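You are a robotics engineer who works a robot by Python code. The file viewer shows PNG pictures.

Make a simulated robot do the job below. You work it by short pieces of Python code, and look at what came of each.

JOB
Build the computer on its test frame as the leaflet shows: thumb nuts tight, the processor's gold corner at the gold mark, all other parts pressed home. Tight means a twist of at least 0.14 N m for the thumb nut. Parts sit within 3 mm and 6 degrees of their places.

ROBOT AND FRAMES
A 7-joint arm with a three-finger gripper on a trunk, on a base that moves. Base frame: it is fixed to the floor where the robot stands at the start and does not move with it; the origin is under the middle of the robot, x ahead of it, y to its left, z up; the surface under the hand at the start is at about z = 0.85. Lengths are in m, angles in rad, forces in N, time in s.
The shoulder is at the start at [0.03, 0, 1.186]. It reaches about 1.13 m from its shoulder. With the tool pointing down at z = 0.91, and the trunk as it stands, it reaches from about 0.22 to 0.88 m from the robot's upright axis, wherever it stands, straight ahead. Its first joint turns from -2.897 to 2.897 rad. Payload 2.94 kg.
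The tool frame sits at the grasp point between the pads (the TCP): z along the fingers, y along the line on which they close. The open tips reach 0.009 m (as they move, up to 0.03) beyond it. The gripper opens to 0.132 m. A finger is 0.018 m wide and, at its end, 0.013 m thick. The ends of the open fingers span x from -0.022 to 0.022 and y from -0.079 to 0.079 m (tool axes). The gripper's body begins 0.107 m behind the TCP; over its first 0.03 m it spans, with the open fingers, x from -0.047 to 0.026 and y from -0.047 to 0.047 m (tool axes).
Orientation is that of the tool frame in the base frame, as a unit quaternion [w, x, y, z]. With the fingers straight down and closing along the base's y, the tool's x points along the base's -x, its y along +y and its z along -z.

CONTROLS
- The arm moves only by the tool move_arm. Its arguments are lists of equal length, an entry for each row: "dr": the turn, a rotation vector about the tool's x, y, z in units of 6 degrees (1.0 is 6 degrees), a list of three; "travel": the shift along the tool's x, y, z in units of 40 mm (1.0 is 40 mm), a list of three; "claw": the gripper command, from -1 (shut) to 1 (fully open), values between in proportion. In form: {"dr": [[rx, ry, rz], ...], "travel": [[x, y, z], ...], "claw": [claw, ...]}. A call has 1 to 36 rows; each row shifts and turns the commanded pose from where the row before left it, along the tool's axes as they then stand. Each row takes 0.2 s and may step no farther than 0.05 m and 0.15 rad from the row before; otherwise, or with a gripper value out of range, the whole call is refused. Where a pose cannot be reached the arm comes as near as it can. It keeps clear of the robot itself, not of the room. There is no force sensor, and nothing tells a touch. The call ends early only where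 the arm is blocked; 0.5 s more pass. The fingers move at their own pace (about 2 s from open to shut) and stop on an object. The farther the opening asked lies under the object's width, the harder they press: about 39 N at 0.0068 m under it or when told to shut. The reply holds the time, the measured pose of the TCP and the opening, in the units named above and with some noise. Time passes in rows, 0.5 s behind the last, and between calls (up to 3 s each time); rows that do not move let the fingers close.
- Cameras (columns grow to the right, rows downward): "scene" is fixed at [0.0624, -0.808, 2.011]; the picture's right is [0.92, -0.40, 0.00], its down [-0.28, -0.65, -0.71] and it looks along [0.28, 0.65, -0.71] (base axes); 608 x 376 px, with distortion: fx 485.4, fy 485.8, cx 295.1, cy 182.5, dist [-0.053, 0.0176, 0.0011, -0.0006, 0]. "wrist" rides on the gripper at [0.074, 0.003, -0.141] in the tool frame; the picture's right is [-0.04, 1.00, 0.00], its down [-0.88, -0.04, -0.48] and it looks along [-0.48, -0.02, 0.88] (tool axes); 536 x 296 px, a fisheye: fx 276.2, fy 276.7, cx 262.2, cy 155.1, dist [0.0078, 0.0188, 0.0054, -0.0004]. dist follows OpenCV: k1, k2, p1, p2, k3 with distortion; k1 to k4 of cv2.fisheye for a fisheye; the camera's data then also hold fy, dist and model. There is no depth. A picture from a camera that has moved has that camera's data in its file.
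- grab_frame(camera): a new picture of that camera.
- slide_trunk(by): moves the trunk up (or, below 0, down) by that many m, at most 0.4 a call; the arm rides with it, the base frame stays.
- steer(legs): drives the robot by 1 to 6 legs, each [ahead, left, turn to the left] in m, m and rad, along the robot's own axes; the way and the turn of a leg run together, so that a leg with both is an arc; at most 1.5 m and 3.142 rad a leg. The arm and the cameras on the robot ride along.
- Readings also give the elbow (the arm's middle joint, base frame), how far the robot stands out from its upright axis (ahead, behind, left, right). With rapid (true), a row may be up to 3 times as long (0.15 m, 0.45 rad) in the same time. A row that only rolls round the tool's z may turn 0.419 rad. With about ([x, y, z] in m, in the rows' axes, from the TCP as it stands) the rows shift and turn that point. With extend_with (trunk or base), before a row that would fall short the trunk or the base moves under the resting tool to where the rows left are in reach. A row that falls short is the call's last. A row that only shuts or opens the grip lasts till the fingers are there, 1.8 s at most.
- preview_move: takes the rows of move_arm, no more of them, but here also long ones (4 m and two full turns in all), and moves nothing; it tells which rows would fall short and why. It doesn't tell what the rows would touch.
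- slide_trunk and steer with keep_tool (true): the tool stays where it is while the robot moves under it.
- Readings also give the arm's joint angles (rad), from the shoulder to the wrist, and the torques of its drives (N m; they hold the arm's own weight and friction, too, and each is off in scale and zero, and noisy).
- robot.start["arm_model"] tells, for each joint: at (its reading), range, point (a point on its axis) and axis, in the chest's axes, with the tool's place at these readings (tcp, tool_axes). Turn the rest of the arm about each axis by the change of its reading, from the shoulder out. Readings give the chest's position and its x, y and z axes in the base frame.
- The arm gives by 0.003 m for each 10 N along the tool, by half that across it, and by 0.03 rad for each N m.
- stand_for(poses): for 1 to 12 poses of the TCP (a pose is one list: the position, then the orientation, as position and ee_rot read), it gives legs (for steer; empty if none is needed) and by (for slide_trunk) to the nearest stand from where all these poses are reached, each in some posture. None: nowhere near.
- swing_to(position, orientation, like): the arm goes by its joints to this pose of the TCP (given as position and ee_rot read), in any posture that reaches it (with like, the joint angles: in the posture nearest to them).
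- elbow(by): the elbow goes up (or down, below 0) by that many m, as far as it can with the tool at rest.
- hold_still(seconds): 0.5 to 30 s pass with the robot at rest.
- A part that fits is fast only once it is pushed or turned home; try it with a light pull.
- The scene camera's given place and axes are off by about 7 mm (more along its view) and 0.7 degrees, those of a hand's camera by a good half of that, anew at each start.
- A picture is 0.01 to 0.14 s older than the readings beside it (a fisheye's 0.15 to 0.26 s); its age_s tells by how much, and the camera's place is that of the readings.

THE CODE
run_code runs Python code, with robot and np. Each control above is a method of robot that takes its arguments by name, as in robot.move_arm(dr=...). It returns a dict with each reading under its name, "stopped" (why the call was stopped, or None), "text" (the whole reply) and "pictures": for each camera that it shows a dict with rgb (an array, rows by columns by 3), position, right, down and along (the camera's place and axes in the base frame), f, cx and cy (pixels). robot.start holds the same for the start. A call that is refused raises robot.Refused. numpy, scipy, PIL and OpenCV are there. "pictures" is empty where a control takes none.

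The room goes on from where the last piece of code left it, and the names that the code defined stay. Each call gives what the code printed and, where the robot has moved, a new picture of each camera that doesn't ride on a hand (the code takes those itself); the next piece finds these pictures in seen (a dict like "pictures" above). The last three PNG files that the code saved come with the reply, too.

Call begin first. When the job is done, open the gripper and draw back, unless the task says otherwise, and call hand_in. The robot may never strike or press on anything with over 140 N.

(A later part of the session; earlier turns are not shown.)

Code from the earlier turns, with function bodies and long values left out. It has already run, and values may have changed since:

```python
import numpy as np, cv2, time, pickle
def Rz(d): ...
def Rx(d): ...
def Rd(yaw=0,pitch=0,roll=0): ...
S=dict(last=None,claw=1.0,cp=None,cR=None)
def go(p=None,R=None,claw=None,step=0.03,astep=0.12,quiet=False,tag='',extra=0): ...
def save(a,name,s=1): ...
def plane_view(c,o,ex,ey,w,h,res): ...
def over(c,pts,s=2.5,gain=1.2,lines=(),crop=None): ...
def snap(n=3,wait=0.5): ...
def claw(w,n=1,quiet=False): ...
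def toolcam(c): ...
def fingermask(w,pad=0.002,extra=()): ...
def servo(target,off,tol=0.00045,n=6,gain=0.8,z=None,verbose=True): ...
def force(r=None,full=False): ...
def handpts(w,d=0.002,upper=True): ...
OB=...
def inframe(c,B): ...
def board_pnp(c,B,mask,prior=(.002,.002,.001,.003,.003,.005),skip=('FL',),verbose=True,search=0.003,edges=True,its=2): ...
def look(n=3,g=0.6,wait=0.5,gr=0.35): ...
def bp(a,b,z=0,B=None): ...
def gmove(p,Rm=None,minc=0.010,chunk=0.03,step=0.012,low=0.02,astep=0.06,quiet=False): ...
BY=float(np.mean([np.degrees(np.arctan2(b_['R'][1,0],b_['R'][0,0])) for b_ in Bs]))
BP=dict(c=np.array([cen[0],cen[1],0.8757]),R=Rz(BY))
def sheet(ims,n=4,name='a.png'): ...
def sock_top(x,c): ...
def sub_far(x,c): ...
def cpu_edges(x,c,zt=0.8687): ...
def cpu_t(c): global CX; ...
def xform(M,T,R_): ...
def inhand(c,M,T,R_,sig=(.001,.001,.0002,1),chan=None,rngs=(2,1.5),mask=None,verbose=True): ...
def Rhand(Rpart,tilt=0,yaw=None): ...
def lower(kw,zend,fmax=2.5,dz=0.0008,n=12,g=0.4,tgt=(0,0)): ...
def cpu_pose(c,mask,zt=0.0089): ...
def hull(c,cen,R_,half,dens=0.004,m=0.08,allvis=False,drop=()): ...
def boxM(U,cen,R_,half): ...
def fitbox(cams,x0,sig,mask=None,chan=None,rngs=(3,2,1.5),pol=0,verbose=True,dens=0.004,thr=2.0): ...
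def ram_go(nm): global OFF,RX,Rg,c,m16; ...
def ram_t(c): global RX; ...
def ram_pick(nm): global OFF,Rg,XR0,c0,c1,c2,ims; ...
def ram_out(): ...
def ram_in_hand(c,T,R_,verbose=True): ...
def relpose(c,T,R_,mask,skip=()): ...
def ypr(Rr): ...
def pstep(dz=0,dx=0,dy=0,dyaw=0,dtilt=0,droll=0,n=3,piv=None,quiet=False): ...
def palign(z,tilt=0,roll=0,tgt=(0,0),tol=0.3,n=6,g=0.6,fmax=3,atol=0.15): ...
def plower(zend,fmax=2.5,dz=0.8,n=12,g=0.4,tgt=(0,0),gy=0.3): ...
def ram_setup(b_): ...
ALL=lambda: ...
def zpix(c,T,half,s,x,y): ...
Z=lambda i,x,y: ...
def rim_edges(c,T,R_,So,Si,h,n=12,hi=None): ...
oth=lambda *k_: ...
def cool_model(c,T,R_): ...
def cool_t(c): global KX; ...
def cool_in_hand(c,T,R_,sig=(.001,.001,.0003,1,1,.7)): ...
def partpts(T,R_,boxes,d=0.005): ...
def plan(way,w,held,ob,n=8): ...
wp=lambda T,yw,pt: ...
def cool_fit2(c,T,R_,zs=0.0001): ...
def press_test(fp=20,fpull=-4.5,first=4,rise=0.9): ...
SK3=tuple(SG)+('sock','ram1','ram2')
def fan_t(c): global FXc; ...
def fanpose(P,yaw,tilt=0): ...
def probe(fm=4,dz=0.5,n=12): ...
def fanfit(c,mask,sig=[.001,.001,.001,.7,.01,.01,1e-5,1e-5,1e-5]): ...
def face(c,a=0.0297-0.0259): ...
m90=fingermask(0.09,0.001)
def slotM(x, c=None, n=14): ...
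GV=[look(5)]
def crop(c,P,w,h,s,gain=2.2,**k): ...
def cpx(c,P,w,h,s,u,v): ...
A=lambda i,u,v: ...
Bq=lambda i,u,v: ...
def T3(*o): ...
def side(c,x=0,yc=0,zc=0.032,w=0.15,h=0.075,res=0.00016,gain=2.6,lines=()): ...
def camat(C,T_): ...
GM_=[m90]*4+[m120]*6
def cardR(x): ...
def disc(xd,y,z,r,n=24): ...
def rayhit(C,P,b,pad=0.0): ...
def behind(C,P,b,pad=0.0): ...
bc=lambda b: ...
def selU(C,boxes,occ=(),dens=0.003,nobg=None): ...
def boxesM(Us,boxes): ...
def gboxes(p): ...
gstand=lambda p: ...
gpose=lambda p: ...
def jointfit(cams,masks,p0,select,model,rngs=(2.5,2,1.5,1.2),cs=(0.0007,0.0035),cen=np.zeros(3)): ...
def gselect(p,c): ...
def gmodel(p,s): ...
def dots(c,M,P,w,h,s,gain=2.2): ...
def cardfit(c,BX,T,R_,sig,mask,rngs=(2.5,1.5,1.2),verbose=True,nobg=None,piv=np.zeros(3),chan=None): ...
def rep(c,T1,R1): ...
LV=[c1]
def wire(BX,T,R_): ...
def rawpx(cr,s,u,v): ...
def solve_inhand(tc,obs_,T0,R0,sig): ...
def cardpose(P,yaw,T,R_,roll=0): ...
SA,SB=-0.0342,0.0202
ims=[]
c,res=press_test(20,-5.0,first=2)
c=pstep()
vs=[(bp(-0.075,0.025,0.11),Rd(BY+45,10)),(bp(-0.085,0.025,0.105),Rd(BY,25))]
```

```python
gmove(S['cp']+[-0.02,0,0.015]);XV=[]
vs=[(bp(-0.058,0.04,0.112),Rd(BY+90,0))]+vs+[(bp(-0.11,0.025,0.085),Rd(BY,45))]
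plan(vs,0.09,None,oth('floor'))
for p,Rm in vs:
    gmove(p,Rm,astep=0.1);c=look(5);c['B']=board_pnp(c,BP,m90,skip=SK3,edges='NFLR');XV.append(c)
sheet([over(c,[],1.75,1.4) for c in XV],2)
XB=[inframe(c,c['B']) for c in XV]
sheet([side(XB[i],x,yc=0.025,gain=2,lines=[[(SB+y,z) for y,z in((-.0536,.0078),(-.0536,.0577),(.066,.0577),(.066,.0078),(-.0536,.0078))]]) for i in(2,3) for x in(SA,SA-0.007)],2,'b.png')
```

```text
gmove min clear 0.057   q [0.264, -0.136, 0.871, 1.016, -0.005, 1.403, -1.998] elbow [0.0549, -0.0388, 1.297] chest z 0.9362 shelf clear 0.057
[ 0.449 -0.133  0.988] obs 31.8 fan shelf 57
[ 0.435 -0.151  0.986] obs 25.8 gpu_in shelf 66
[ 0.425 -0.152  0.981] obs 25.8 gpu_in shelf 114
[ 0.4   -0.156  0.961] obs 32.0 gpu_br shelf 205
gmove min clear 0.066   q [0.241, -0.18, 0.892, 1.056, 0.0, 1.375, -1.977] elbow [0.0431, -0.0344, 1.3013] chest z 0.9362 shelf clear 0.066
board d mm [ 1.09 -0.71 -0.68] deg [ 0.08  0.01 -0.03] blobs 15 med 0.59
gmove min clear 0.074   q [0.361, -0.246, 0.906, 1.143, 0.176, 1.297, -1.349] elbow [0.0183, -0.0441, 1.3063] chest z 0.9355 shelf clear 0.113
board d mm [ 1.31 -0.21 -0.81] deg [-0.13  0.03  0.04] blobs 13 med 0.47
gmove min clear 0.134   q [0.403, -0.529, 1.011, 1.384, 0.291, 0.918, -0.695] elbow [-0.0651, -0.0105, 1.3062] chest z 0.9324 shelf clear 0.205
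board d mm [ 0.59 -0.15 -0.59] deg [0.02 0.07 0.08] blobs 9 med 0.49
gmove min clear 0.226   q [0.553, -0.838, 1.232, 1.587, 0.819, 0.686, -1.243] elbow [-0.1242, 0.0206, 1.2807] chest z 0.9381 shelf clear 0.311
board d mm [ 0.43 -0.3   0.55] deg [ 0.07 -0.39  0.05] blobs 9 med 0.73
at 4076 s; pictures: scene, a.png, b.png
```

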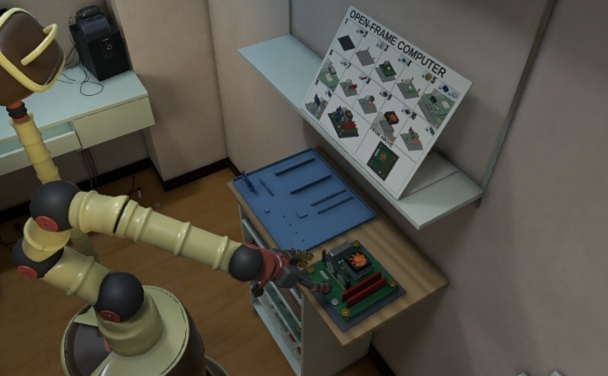

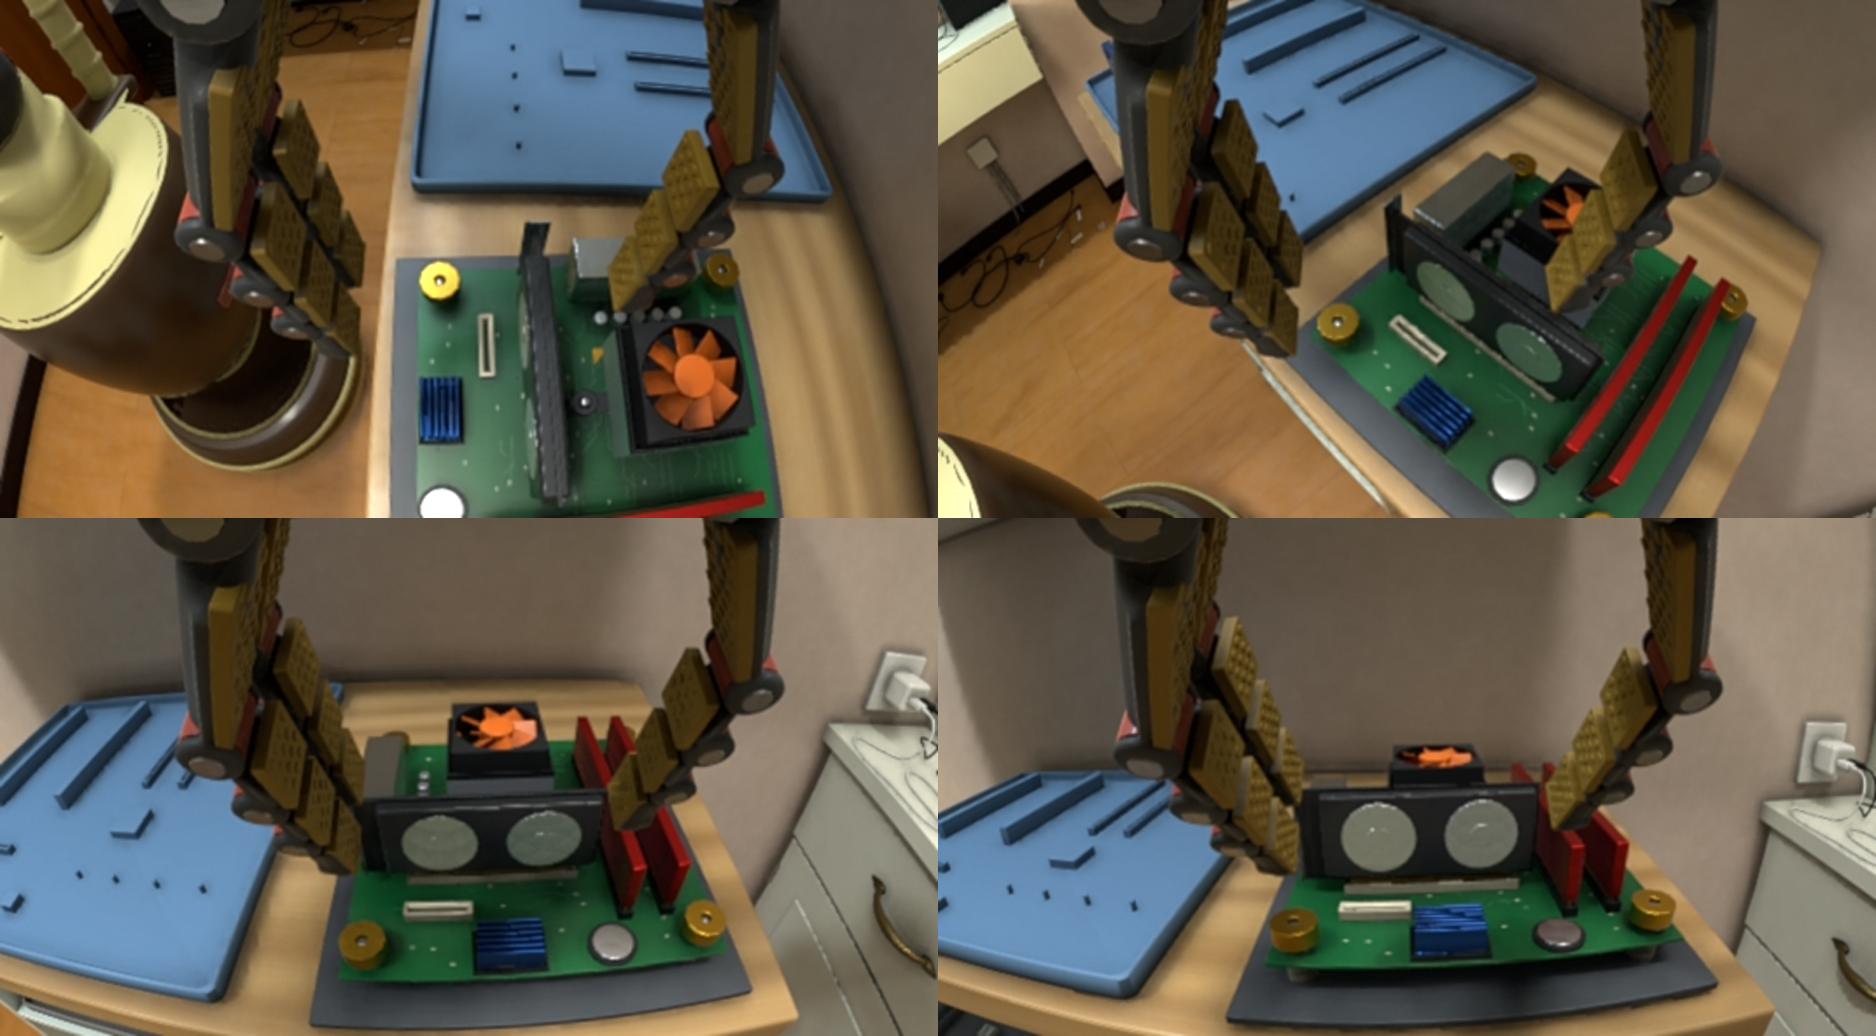

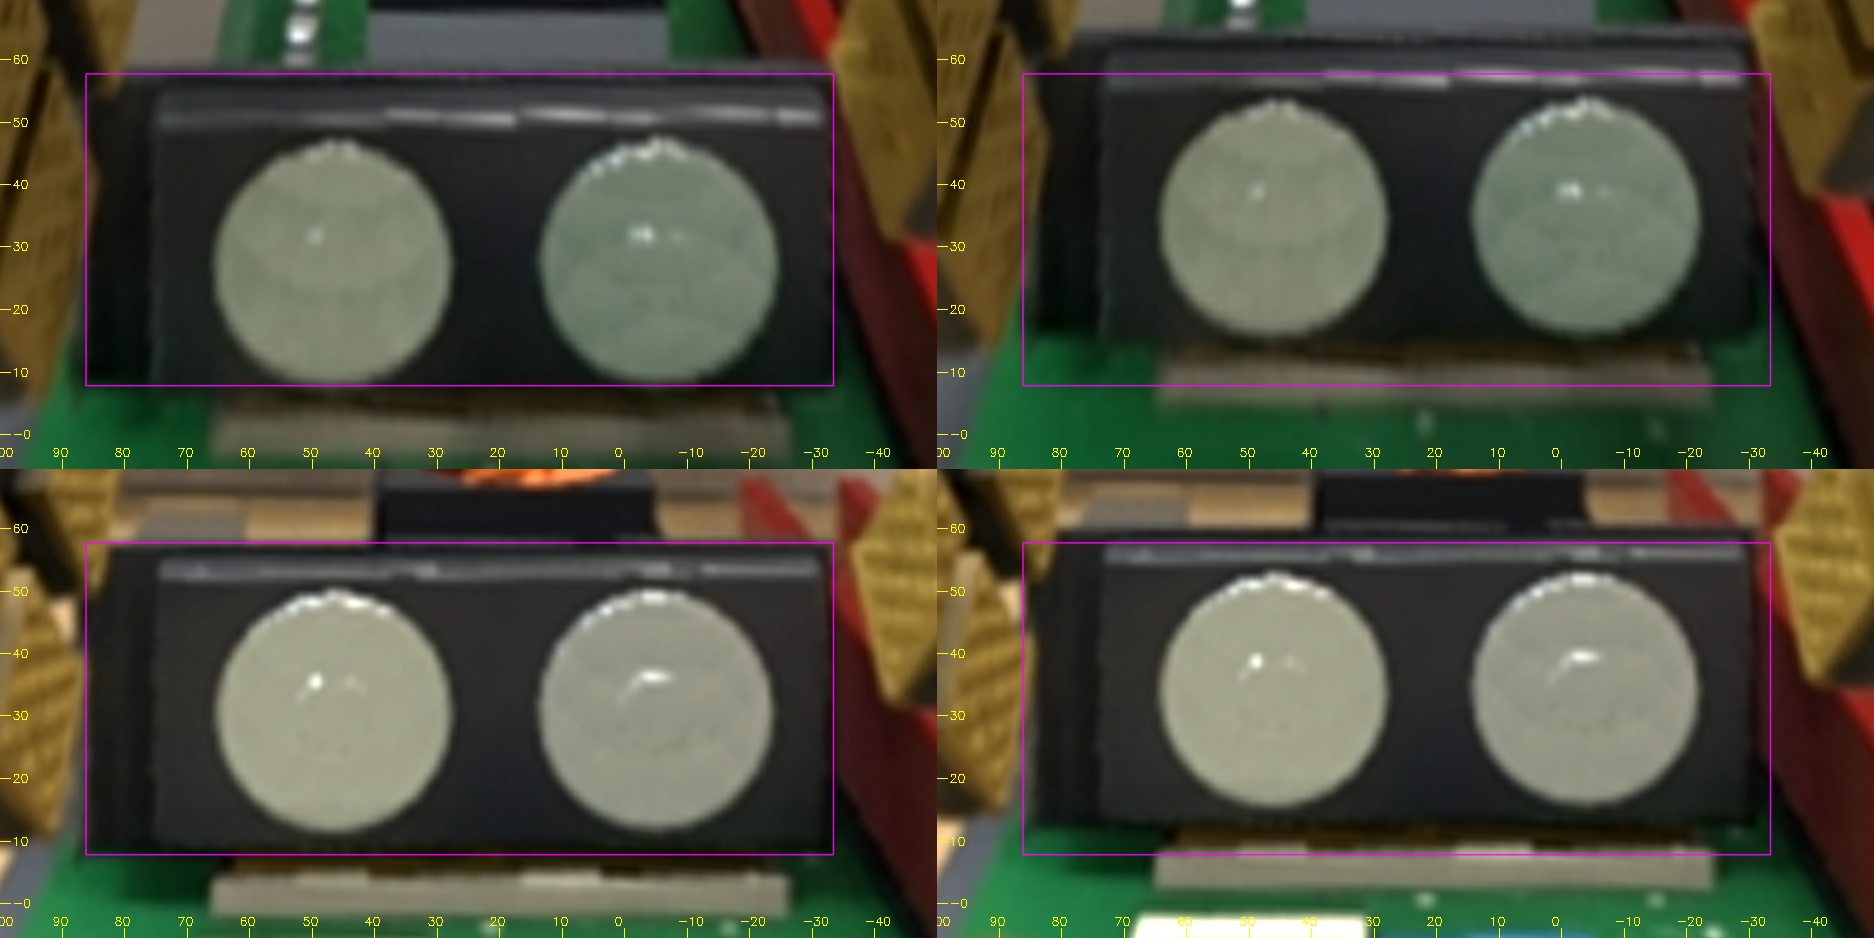

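```python
gmove(bp(-0.11,0.025,0.12),Rd(BY,35));gmove([0.40,0.05,1.0],Rd(BY+20,15),astep=0.1)
NF0=dict(c=np.array([0.3878,0.2723,0.8537])+Rz(7)@[0,0.04,0],R=Rz(7))
NBv=[inframe(c,NF0) for c in GV]
sheet([side(NBv[i],0.0,zc=0.025,w=0.11,h=0.06,res=0.00012,gain=2) for i in(4,5,8,9,2,6)],2)
sheet([crop(NBv[i],[0,0,0.025],70,130,8,2.0) for i in(0,1,7)],3,'b.png')
```

```text
gmove min clear 0.272   q [0.497, -0.689, 1.052, 1.524, 0.506, 0.813, -0.929] elbow [-0.1106, 0.0096, 1.3063] chest z 0.9381 shelf clear 0.272
gmove min clear 0.158   q [-0.035, -0.501, 0.888, 1.442, 0.134, 1.073, -0.525] elbow [-0.0742, 0.0001, 1.3284] chest z 0.938 shelf clear 0.158
at 4087 s; pictures: scene, a.png, b.png
```

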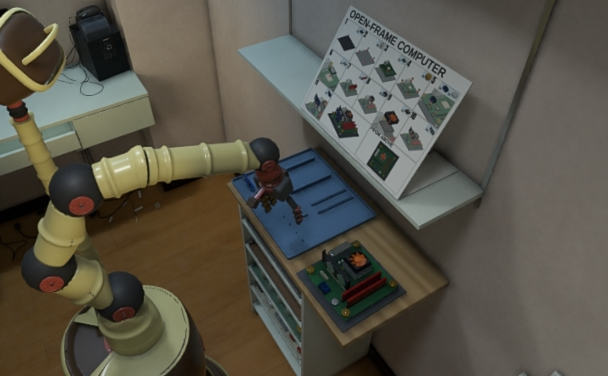

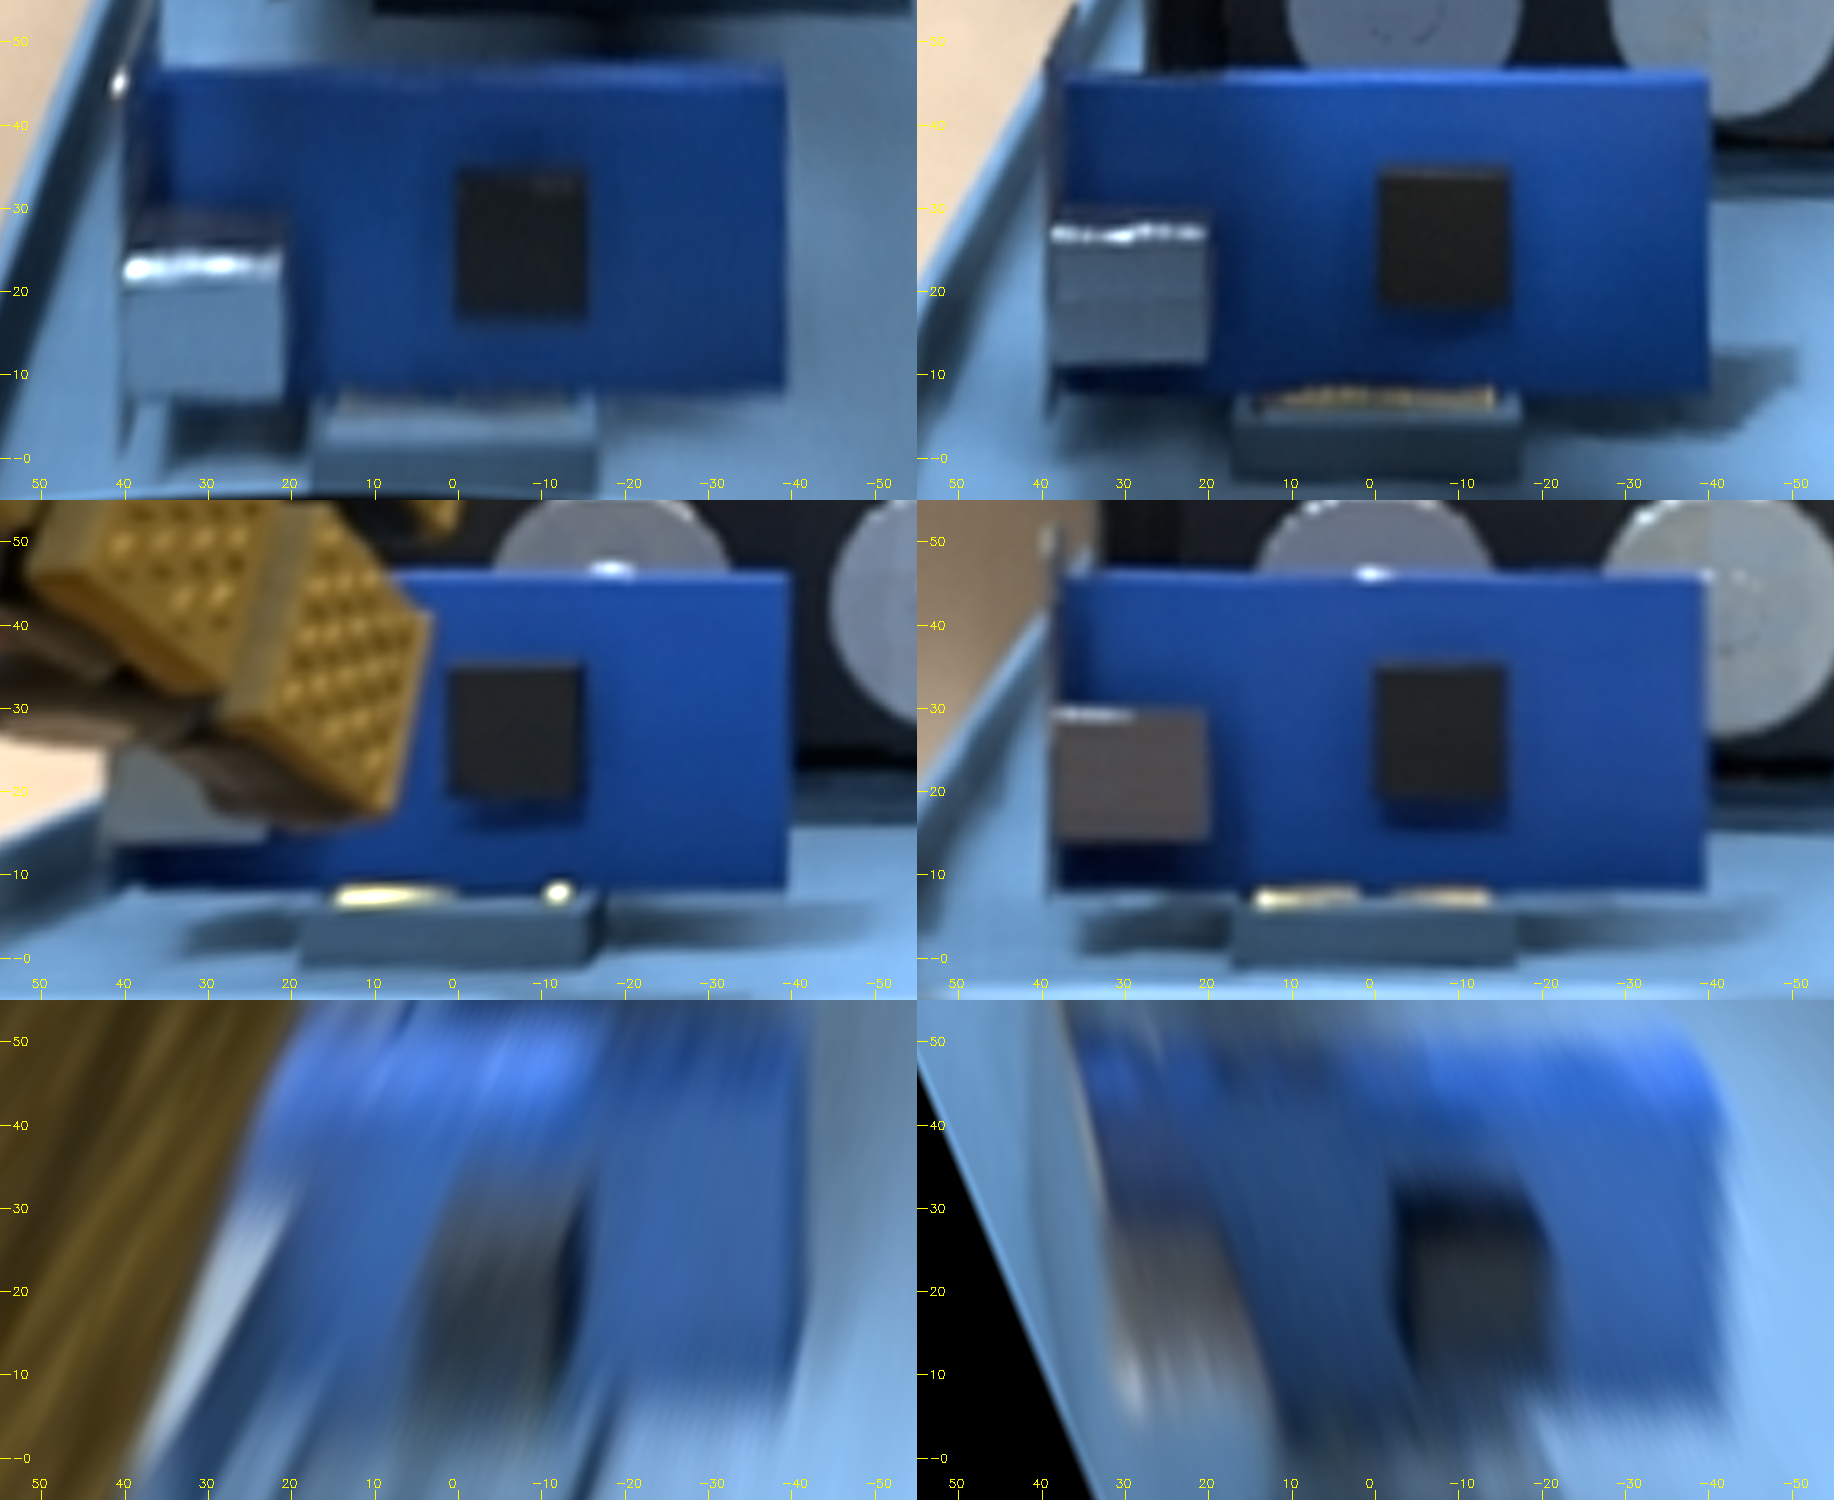

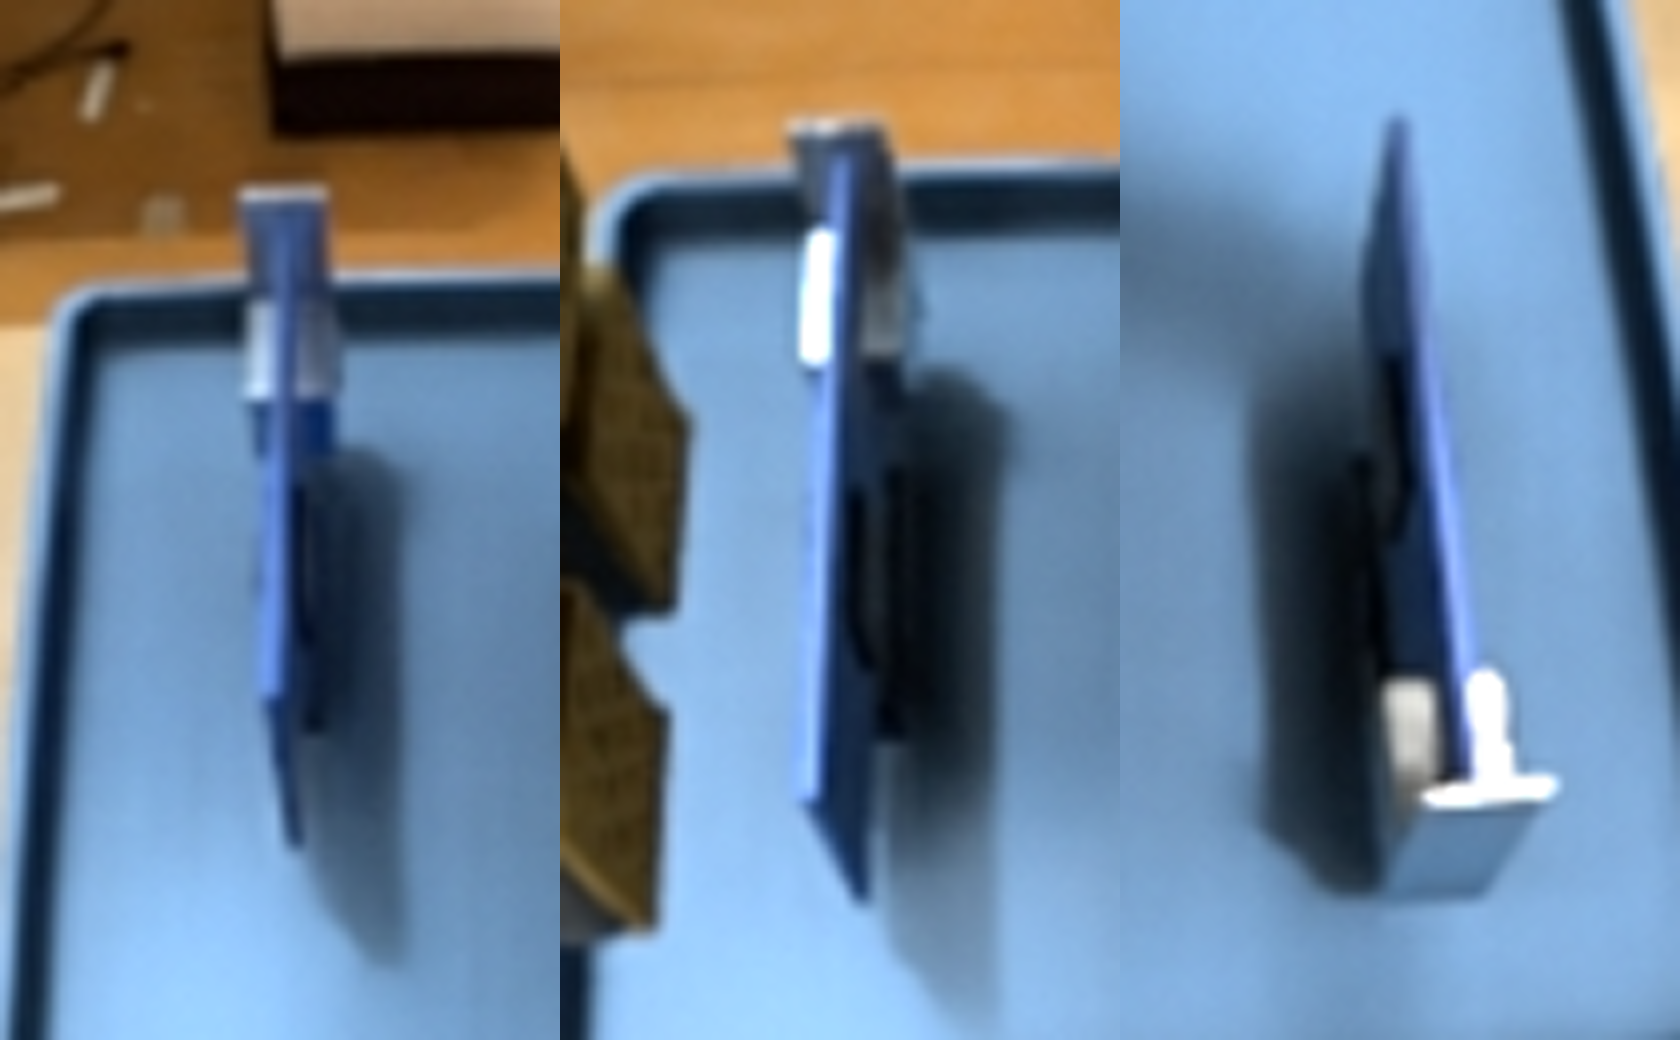

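```python
H=handpts(0.0016,0.001)
for z in np.arange(0.028,-0.04,-0.003):
    s=H[(np.abs(H[:,2]-z)<0.0016)&(H[:,1]<0)]
    if len(s): print(round(z*1e3),(s[:,1].min()*1e3).round(1),end=' | ')
tc=toolcam(LV[-1])
# the thumb's near side, rectified in the plane x = +9 mm
a=np.clip(plane_view(tc,[0.009,-0.018,0.005],[0,-1,0],[0,0,1],0.05,0.07,0.00008)*2.2,0,255).astype(np.uint8).copy();Hh,Ww=a.shape[:2]
for z in range(-25,40,5):
    v=int((Hh-1)/2+(z*1e-3-0.005)/0.00008);cv2.line(a,(0,v),(14,v),(255,255,0),1);cv2.putText(a,str(z),(16,v+4),0,0.45,(255,255,0),1)
for y in range(-40,10,5):
    u=int((Ww-1)/2-(y*1e-3+0.018)/0.00008);cv2.line(a,(u,0),(u,Hh),(255,255,0),1) if y in(-20,) else cv2.line(a,(u,0),(u,14),(255,255,0),1);cv2.putText(a,str(y),(u-10,28),0,0.45,(255,255,0),1)
save(a,'a.png')
```

```text
28 -11.3 | 25 -13.8 | 22 -13.8 | 19 -13.8 | 16 -13.8 | 13 -11.3 | 10 -11.3 | 7 -11.3 | 4 -20.8 | 1 -20.8 | -2 -20.8 | -5 -20.8 | -8 -20.8 | -11 -20.8 | -14 -24.8 | -17 -24.8 | -23 -24.8 | -29 -24.8 | -32 -24.8 | -38 -24.8 |
at 4087 s; pictures: a.png
```

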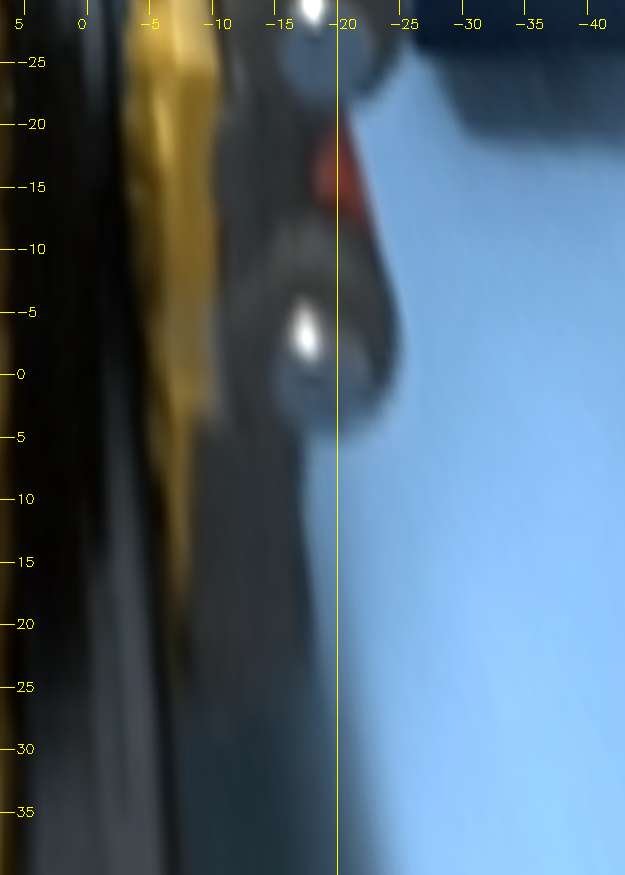

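```python
np0=dict(cx=(0,1.5),cy=(0,1),cz=(0.0,0.01),yaw=(0,0.7),lean=(0,2),pt=(0.85,0.1),py0=(-39.6,.5),py1=(37.8,1),pz0=(8,0.7),pz1=(46,1),bx=(5.8,.5),bz1=(51,1),cx1=(2.3,1),cy0=(-16,.5),cy1=(0,.5),cz0=(19.3,1),cz1=(35.3,1),tx=(0,1.5),tw=(7,.5),tl=(33.6,1),th=(5.8,0.5),tz=(0.3,1))
def nboxes(p):
    return {k:np.array(v)*1e-3 for k,v in dict(pcb=[-p['pt'],p['pt'],p['py0'],p['py1'],p['pz0'],p['pz1']],chip=[-p['cx1'],p['cx1'],p['cy0'],p['cy1'],p['cz0'],p['cz1']],br=[-p['bx'],p['bx'],p['py1'],p['py1']+0.8,8,p['bz1']],port=[-5.5,5.5,20,p['py1'],15,30]).items()}
nstand=lambda p:np.array([p['tx']-p['tw']/2,p['tx']+p['tw']/2,p['cy']-p['tl']/2,p['cy']+p['tl']/2,p['tz'],p['tz']+p['th']])*1e-3
def nselect(p,c):
    T,R_=gpose(p);C=R_.T@(c['position']-T);bx=nboxes(p);Us=selU(C,bx,dens=0.002,nobg={'br':['pcb'],'pcb':['br','port']});Us.pop('port')
    return Us,selU(c['position'],dict(st=nstand(p)),[b+np.repeat(T,2) for b in bx.values()],dens=0.002)
def nmodel(p,s):
    T,R_=gpose(p);return np.vstack([xform(boxesM(s[0],nboxes(p)),T,R_),boxesM(s[1],dict(st=nstand(p)))])
npar,NC,ns=jointfit(NBv,GM_,np0,nselect,nmodel,rngs=(2,1.5,1.2))
sheet([dots(NC[i],nmodel(npar,ns[i]),[0,0,0.025],70,130,6,2) for i in(0,1,7,2)],4,'a.png')
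sheet([dots(NC[i],nmodel(npar,ns[i]),[0,0,0.025],150,90,6,2) for i in(4,5,6,9)],2,'b.png')
Tn=NF0['c']+NF0['R']@gpose(npar)[0];Rn=NF0['R']@gpose(npar)[1];NYaw=7+npar['yaw'];NBX=nboxes(npar)
OB['net']=(Tn+Rn@[0,0,0.027],NYaw,np.array([0.002,0.04,0.02]))
Pn=NF0['c']+NF0['R']@np.array([npar['tx']*1e-3,npar['cy']*1e-3,0.0645]);Rn_g=Rd(NYaw+90,0);print(Pn,Tn)
claw(0.024);gmove([0.39,0.25,0.98],Rd(75,3),astep=0.1);gmove(Pn+[0,0,0.025],Rn_g,astep=0.1)
m24=fingermask(0.024,0.001);c=look(5)
NBn={'br':['pcb'],'pcb':['br','port'],'port':['pcb','br'],'chip':['pcb']}
T1,R1,M=cardfit(c,NBX,Tn,Rn,[.0015,.0015,.0005,.5,.7,.1],m24,nobg=NBn,piv=np.array([0,0,0.04]))
save(dots(c,M,Tn+[0,0,0.03],120,200,5),'c.png');rep(c,T1,R1)
```

```text
{'cx': (0.06, 0.25), 'cy': (0.13, 0.24), 'cz': (0.0, 0.01), 'yaw': (0.13, 0.1), 'lean': (0.77, 0.15), 'pt': (0.81, 0.05), 'py0': (-39.75, 0.11), 'py1': (37.52, 0.11), 'pz0': (7.54, 0.19), 'pz1': (44.65, 0.18), 'bx': (5.67, 0.06), 'bz1': (50.43, 0.21), 'cx1': (2.89, 0.09), 'cy0': (-15.8, 0.11), 'cy1': (-0.03, 0.11), 'cz0': (19.27, 0.2), 'cz1': (34.36, 0.36), 'tx': (-0.33, 0.28), 'tw': (5.83, 0.27), 'tl': (34.0, 0.18), 'th': (6.07, 0.42), 'tz': (-0.83, 0.21)}
[(70, 0.16), (77, 0.22), (93, 0.1), (140, 0.21), (125, 0.18), (160, 0.21), (121, 0.09), (105, 0.27), (115, 0.18), (146, 0.21)]
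[[-0.4 -0.2  0.1  0.1 -0.   0.4]
 [-0.3  0.  -0.5  0.2 -0.9  0.8]
 [ 0.3 -0.5  0.1  0.1  0.   0.4]
 [ 0.8 -0.1 -1.1  0.4 -1.3  0.5]
 [ 0.3  0.3  0.6 -0.1  0.6  0.3]
 [-0.1 -0.6  1.3  0.1  1.2  0.1]
 [-0.3 -0.8  1.3  0.5 -0.4 -1.1]
 [-0.9  1.1 -1.  -0.3  1.  -0.8]
 [ 0.6  0.7  0.7  0.9 -0.  -0.1]
 [-0.1  0.2  1.   0.3 -0.1 -0.3]]
[0.3826 0.3121 0.9182] [0.383  0.3121 0.8537]
claw 0.0240 t=4089 p [0.4013 0.0487 0.9992] open 0.0239  err mm [ 1.3 -1.3 -0.8] deg [ 0.23 -0.38  0.  ] 
gmove min clear 0.085   q [-0.459, -0.194, 0.796, 1.239, 0.04, 1.258, -0.859] elbow [0.0143, 0.0521, 1.3206] chest z 0.94 shelf clear 0.085
gmove min clear 0.082   q [-0.586, -0.093, 0.796, 1.19, -0.005, 1.237, -1.107] elbow [0.042, 0.0857, 1.3043] chest z 0.9399 shelf clear 0.082
card d mm [-0.92 -0.11 -0.19] deg [-0.19 -0.22  0.02]
tongue in tool [ 0.13  1.59 89.15] top [ 0.25  1.91 33.14] axes [[0.003, -1.0, 0.002], [-1.0, -0.003, -0.016], [0.016, -0.002, -1.0]]
at 4102 s; pictures: scene, a.png, b.png, c.png
```

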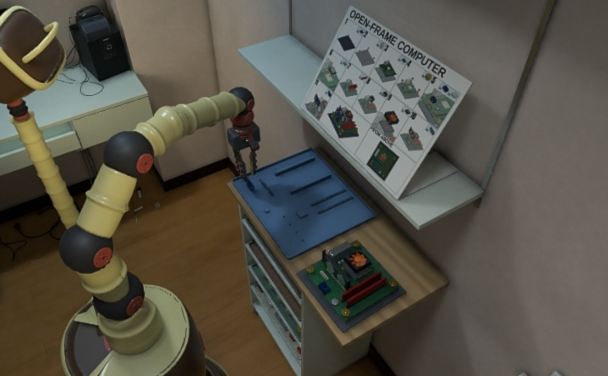

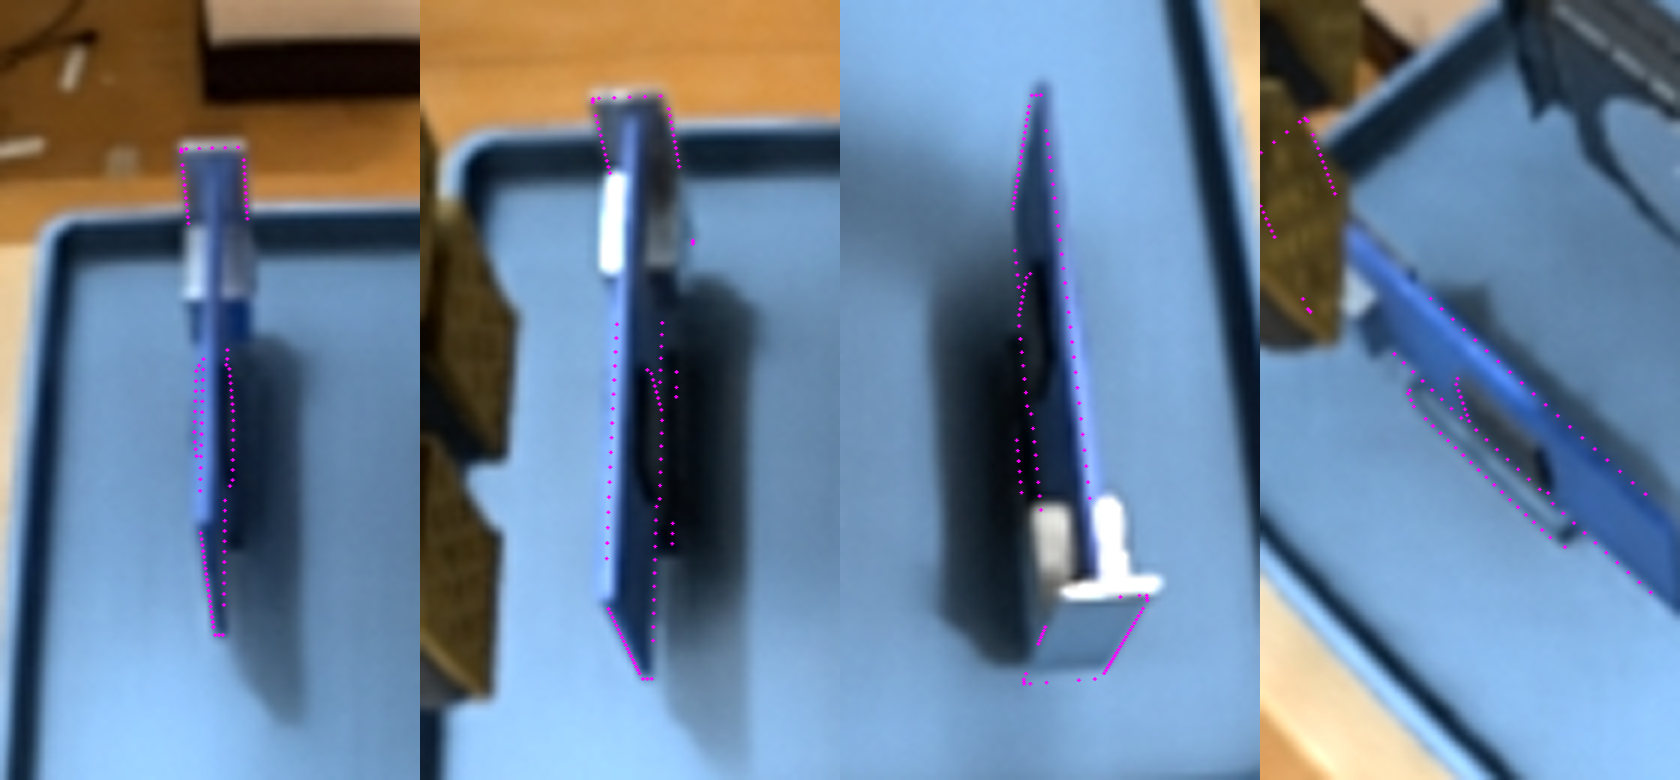

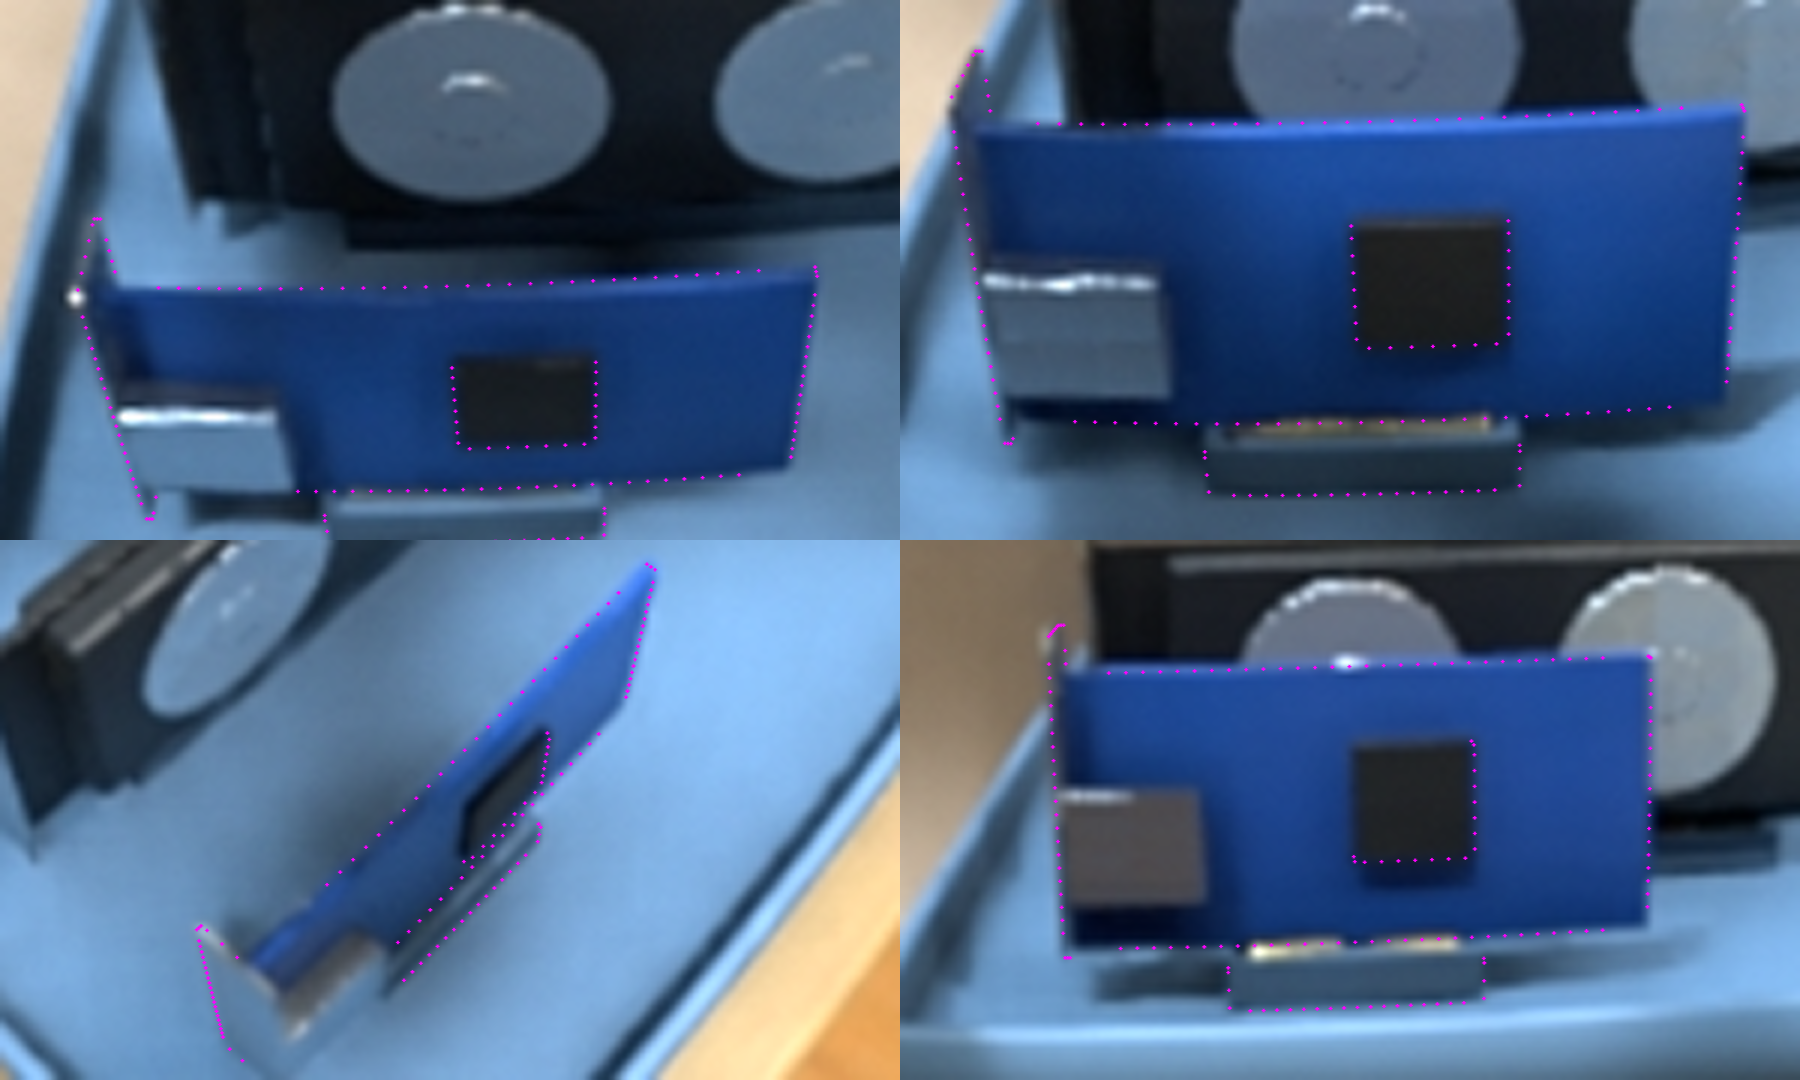

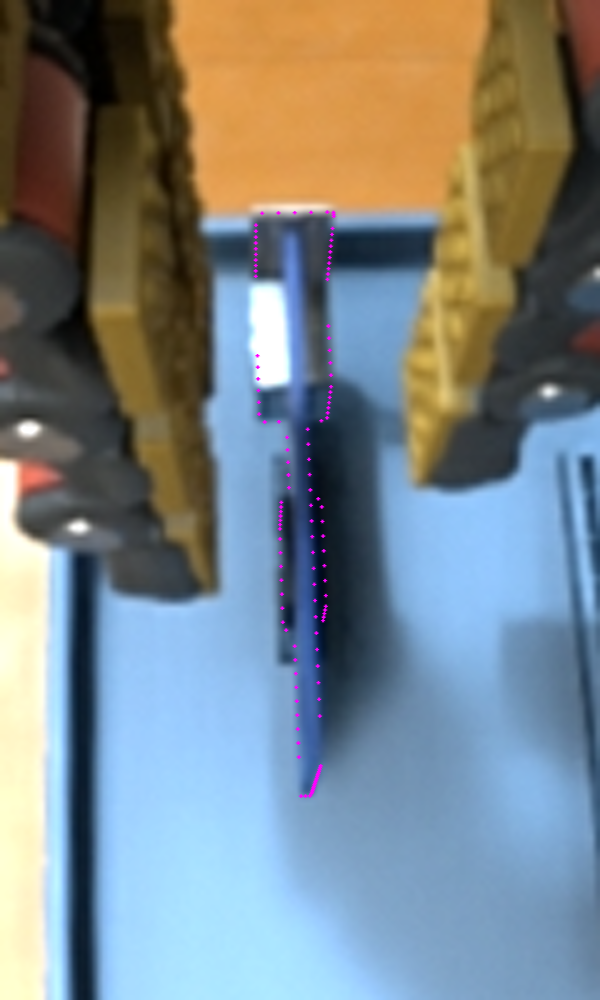

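```python
def ntarget(c,verbose=False):
    global T1,R1,M
    T1,R1,M=cardfit(c,NBX,Tn,Rn,[.0015,.0015,.0003,.5,.4,.1],m24,nobg=NBn,piv=np.array([0,0,0.03]),verbose=verbose);return T1+R1@[0,0,0.004]
OFF=np.array([0,0.0003,0.059])
Rn_g=Rd(NYaw+90-0.1,0)
gmove(S['cp']+c['tR']@[0,0.0013,0.013],Rn_g,step=0.005)
c,ok=servo(ntarget,OFF,tol=0.0004,n=4);rep(c,T1,R1)
gmove(S['cp']+[0,0,-(c['tR'].T@(T1-c['tp']))[2]+0.063],step=0.004)
c,ok=servo(ntarget,OFF,tol=0.00035,n=5);rep(c,T1,R1);print(ok,c['F'])
sheet([dots(c,M,Tn+[0,0,0.03],120,200,5),crop(c,Tn+[0,0,0.03],120,200,5)],2)
```

```text
gmove min clear 0.081   q [-0.586, -0.091, 0.81, 1.203, -0.005, 1.211, -1.105] elbow [0.0406, 0.0853, 1.3047] chest z 0.9399 shelf clear 0.081
  servo d [ -0.49  -0.34 -13.57]
  servo d [-0.06  0.42 -3.01]
  servo d [ 0.12  0.13 -0.1 ]
tongue in tool [-0.13  0.23 63.1 ] top [-0.02  0.48  7.09] axes [[-0.001, -1.0, 0.002], [-1.0, 0.001, -0.017], [0.017, -0.002, -1.0]]
gmove min clear 0.084   q [-0.586, -0.091, 0.824, 1.215, -0.005, 1.185, -1.105] elbow [0.0441, 0.0906, 1.299] chest z 0.9398 shelf clear 0.084
  servo d [ 0.07  0.21 -0.09]
tongue in tool [-0.2   0.27 63.09] top [-0.11  0.59  7.08] axes [[-0.002, -1.0, 0.002], [-1.0, 0.002, -0.016], [0.016, -0.002, -1.0]]
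True [-0.1543 -0.0561 -0.1137]
at 4107 s; pictures: scene, a.png
```

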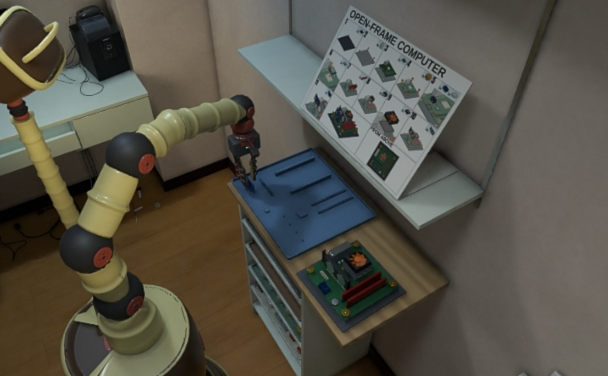

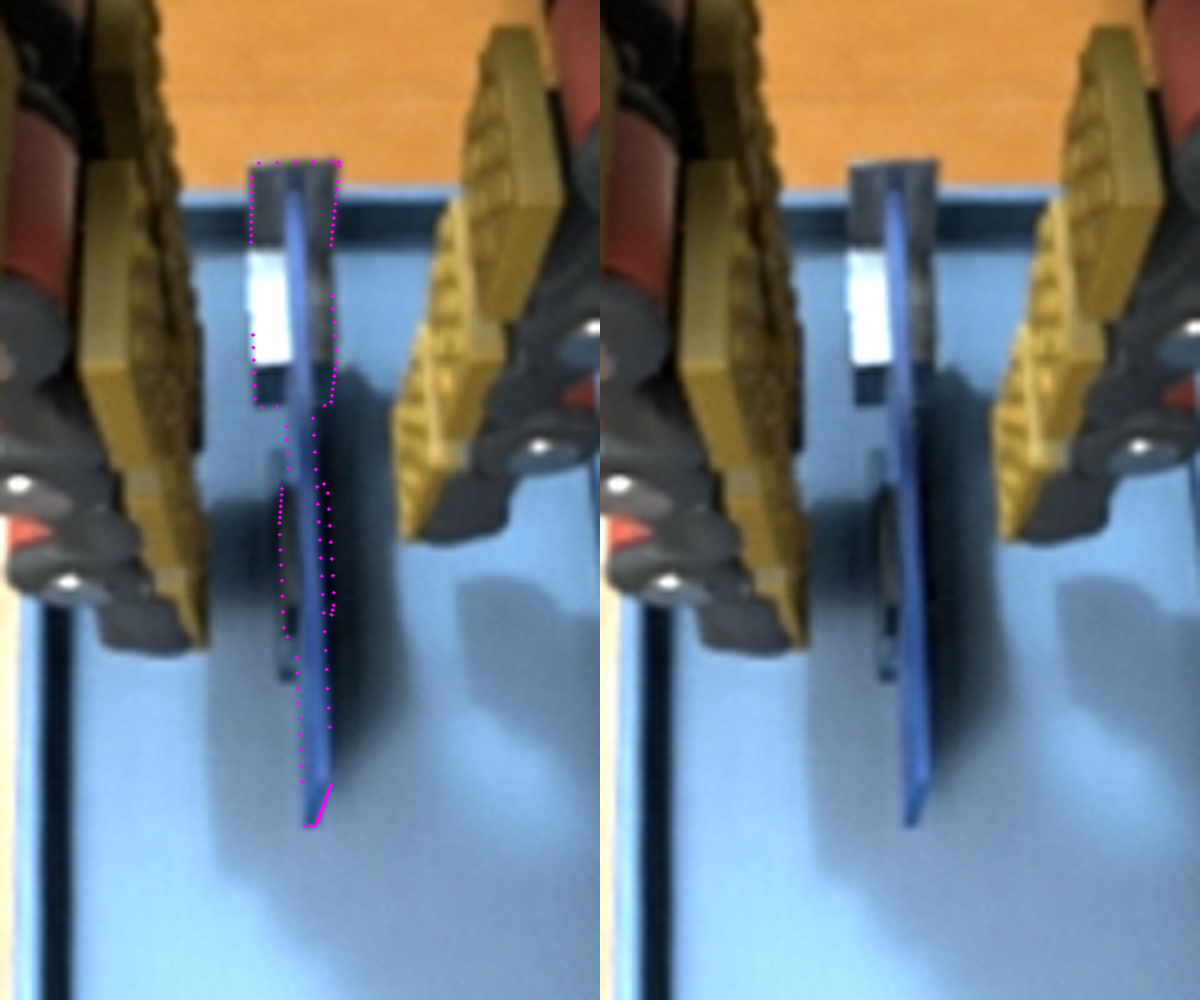

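```python
cpre=c;TN0=c['tR'].T@(T1-c['tp']);RN0=c['tR'].T@R1
claw(0.007);ca=snap(4);claw(0.0);c1=look(5);print(c1['F'],c1['e']*1e3,c1['r']['opening'])
LV=[c1]
for dz in(0.003,0.004,0.005,0.008):
    go(S['cp']+[0,0,dz],step=0.003,quiet=True);c=snap(5);print(force(c['r']).round(1),((c['tp']-S['cp'])*1e3).round(1),c['r']['opening']);LV.append(c)
OB.pop('net')
sheet([over(x,[],4.5,2.0,crop=(230,50,330,270)) for x in(cpre,ca,c1,LV[-1])],4)
```

```text
claw 0.0070 t=4108 p [0.3813 0.3137 0.9178] open 0.006  err mm [-1.   0.9  0.6] deg [-0.18 -0.09  0.02] 
claw 0.0000 t=4110 p [0.3817 0.312  0.9177] open 0.0017  err mm [-0.6 -0.8  0.5] deg [-0.19  0.07  0.02] 
[ 0.093  -0.2446 -0.3464] [ 0.2398 -1.5366  0.4946] 0.0017
[-1.  -0.6  0.3] [ 0.6  0.4 -0.3] 0.0017
[-0.6 -0.6  0.7] [-0.2  1.2  0.1] 0.0017
[-0.3 -0.5 -0.2] [ 0.6  1.2 -0.7] 0.0017
[ 0.1  0.1 -0.4] [-0.3 -0.3 -0.7] 0.0017
at 4115 s; pictures: scene, a.png
```

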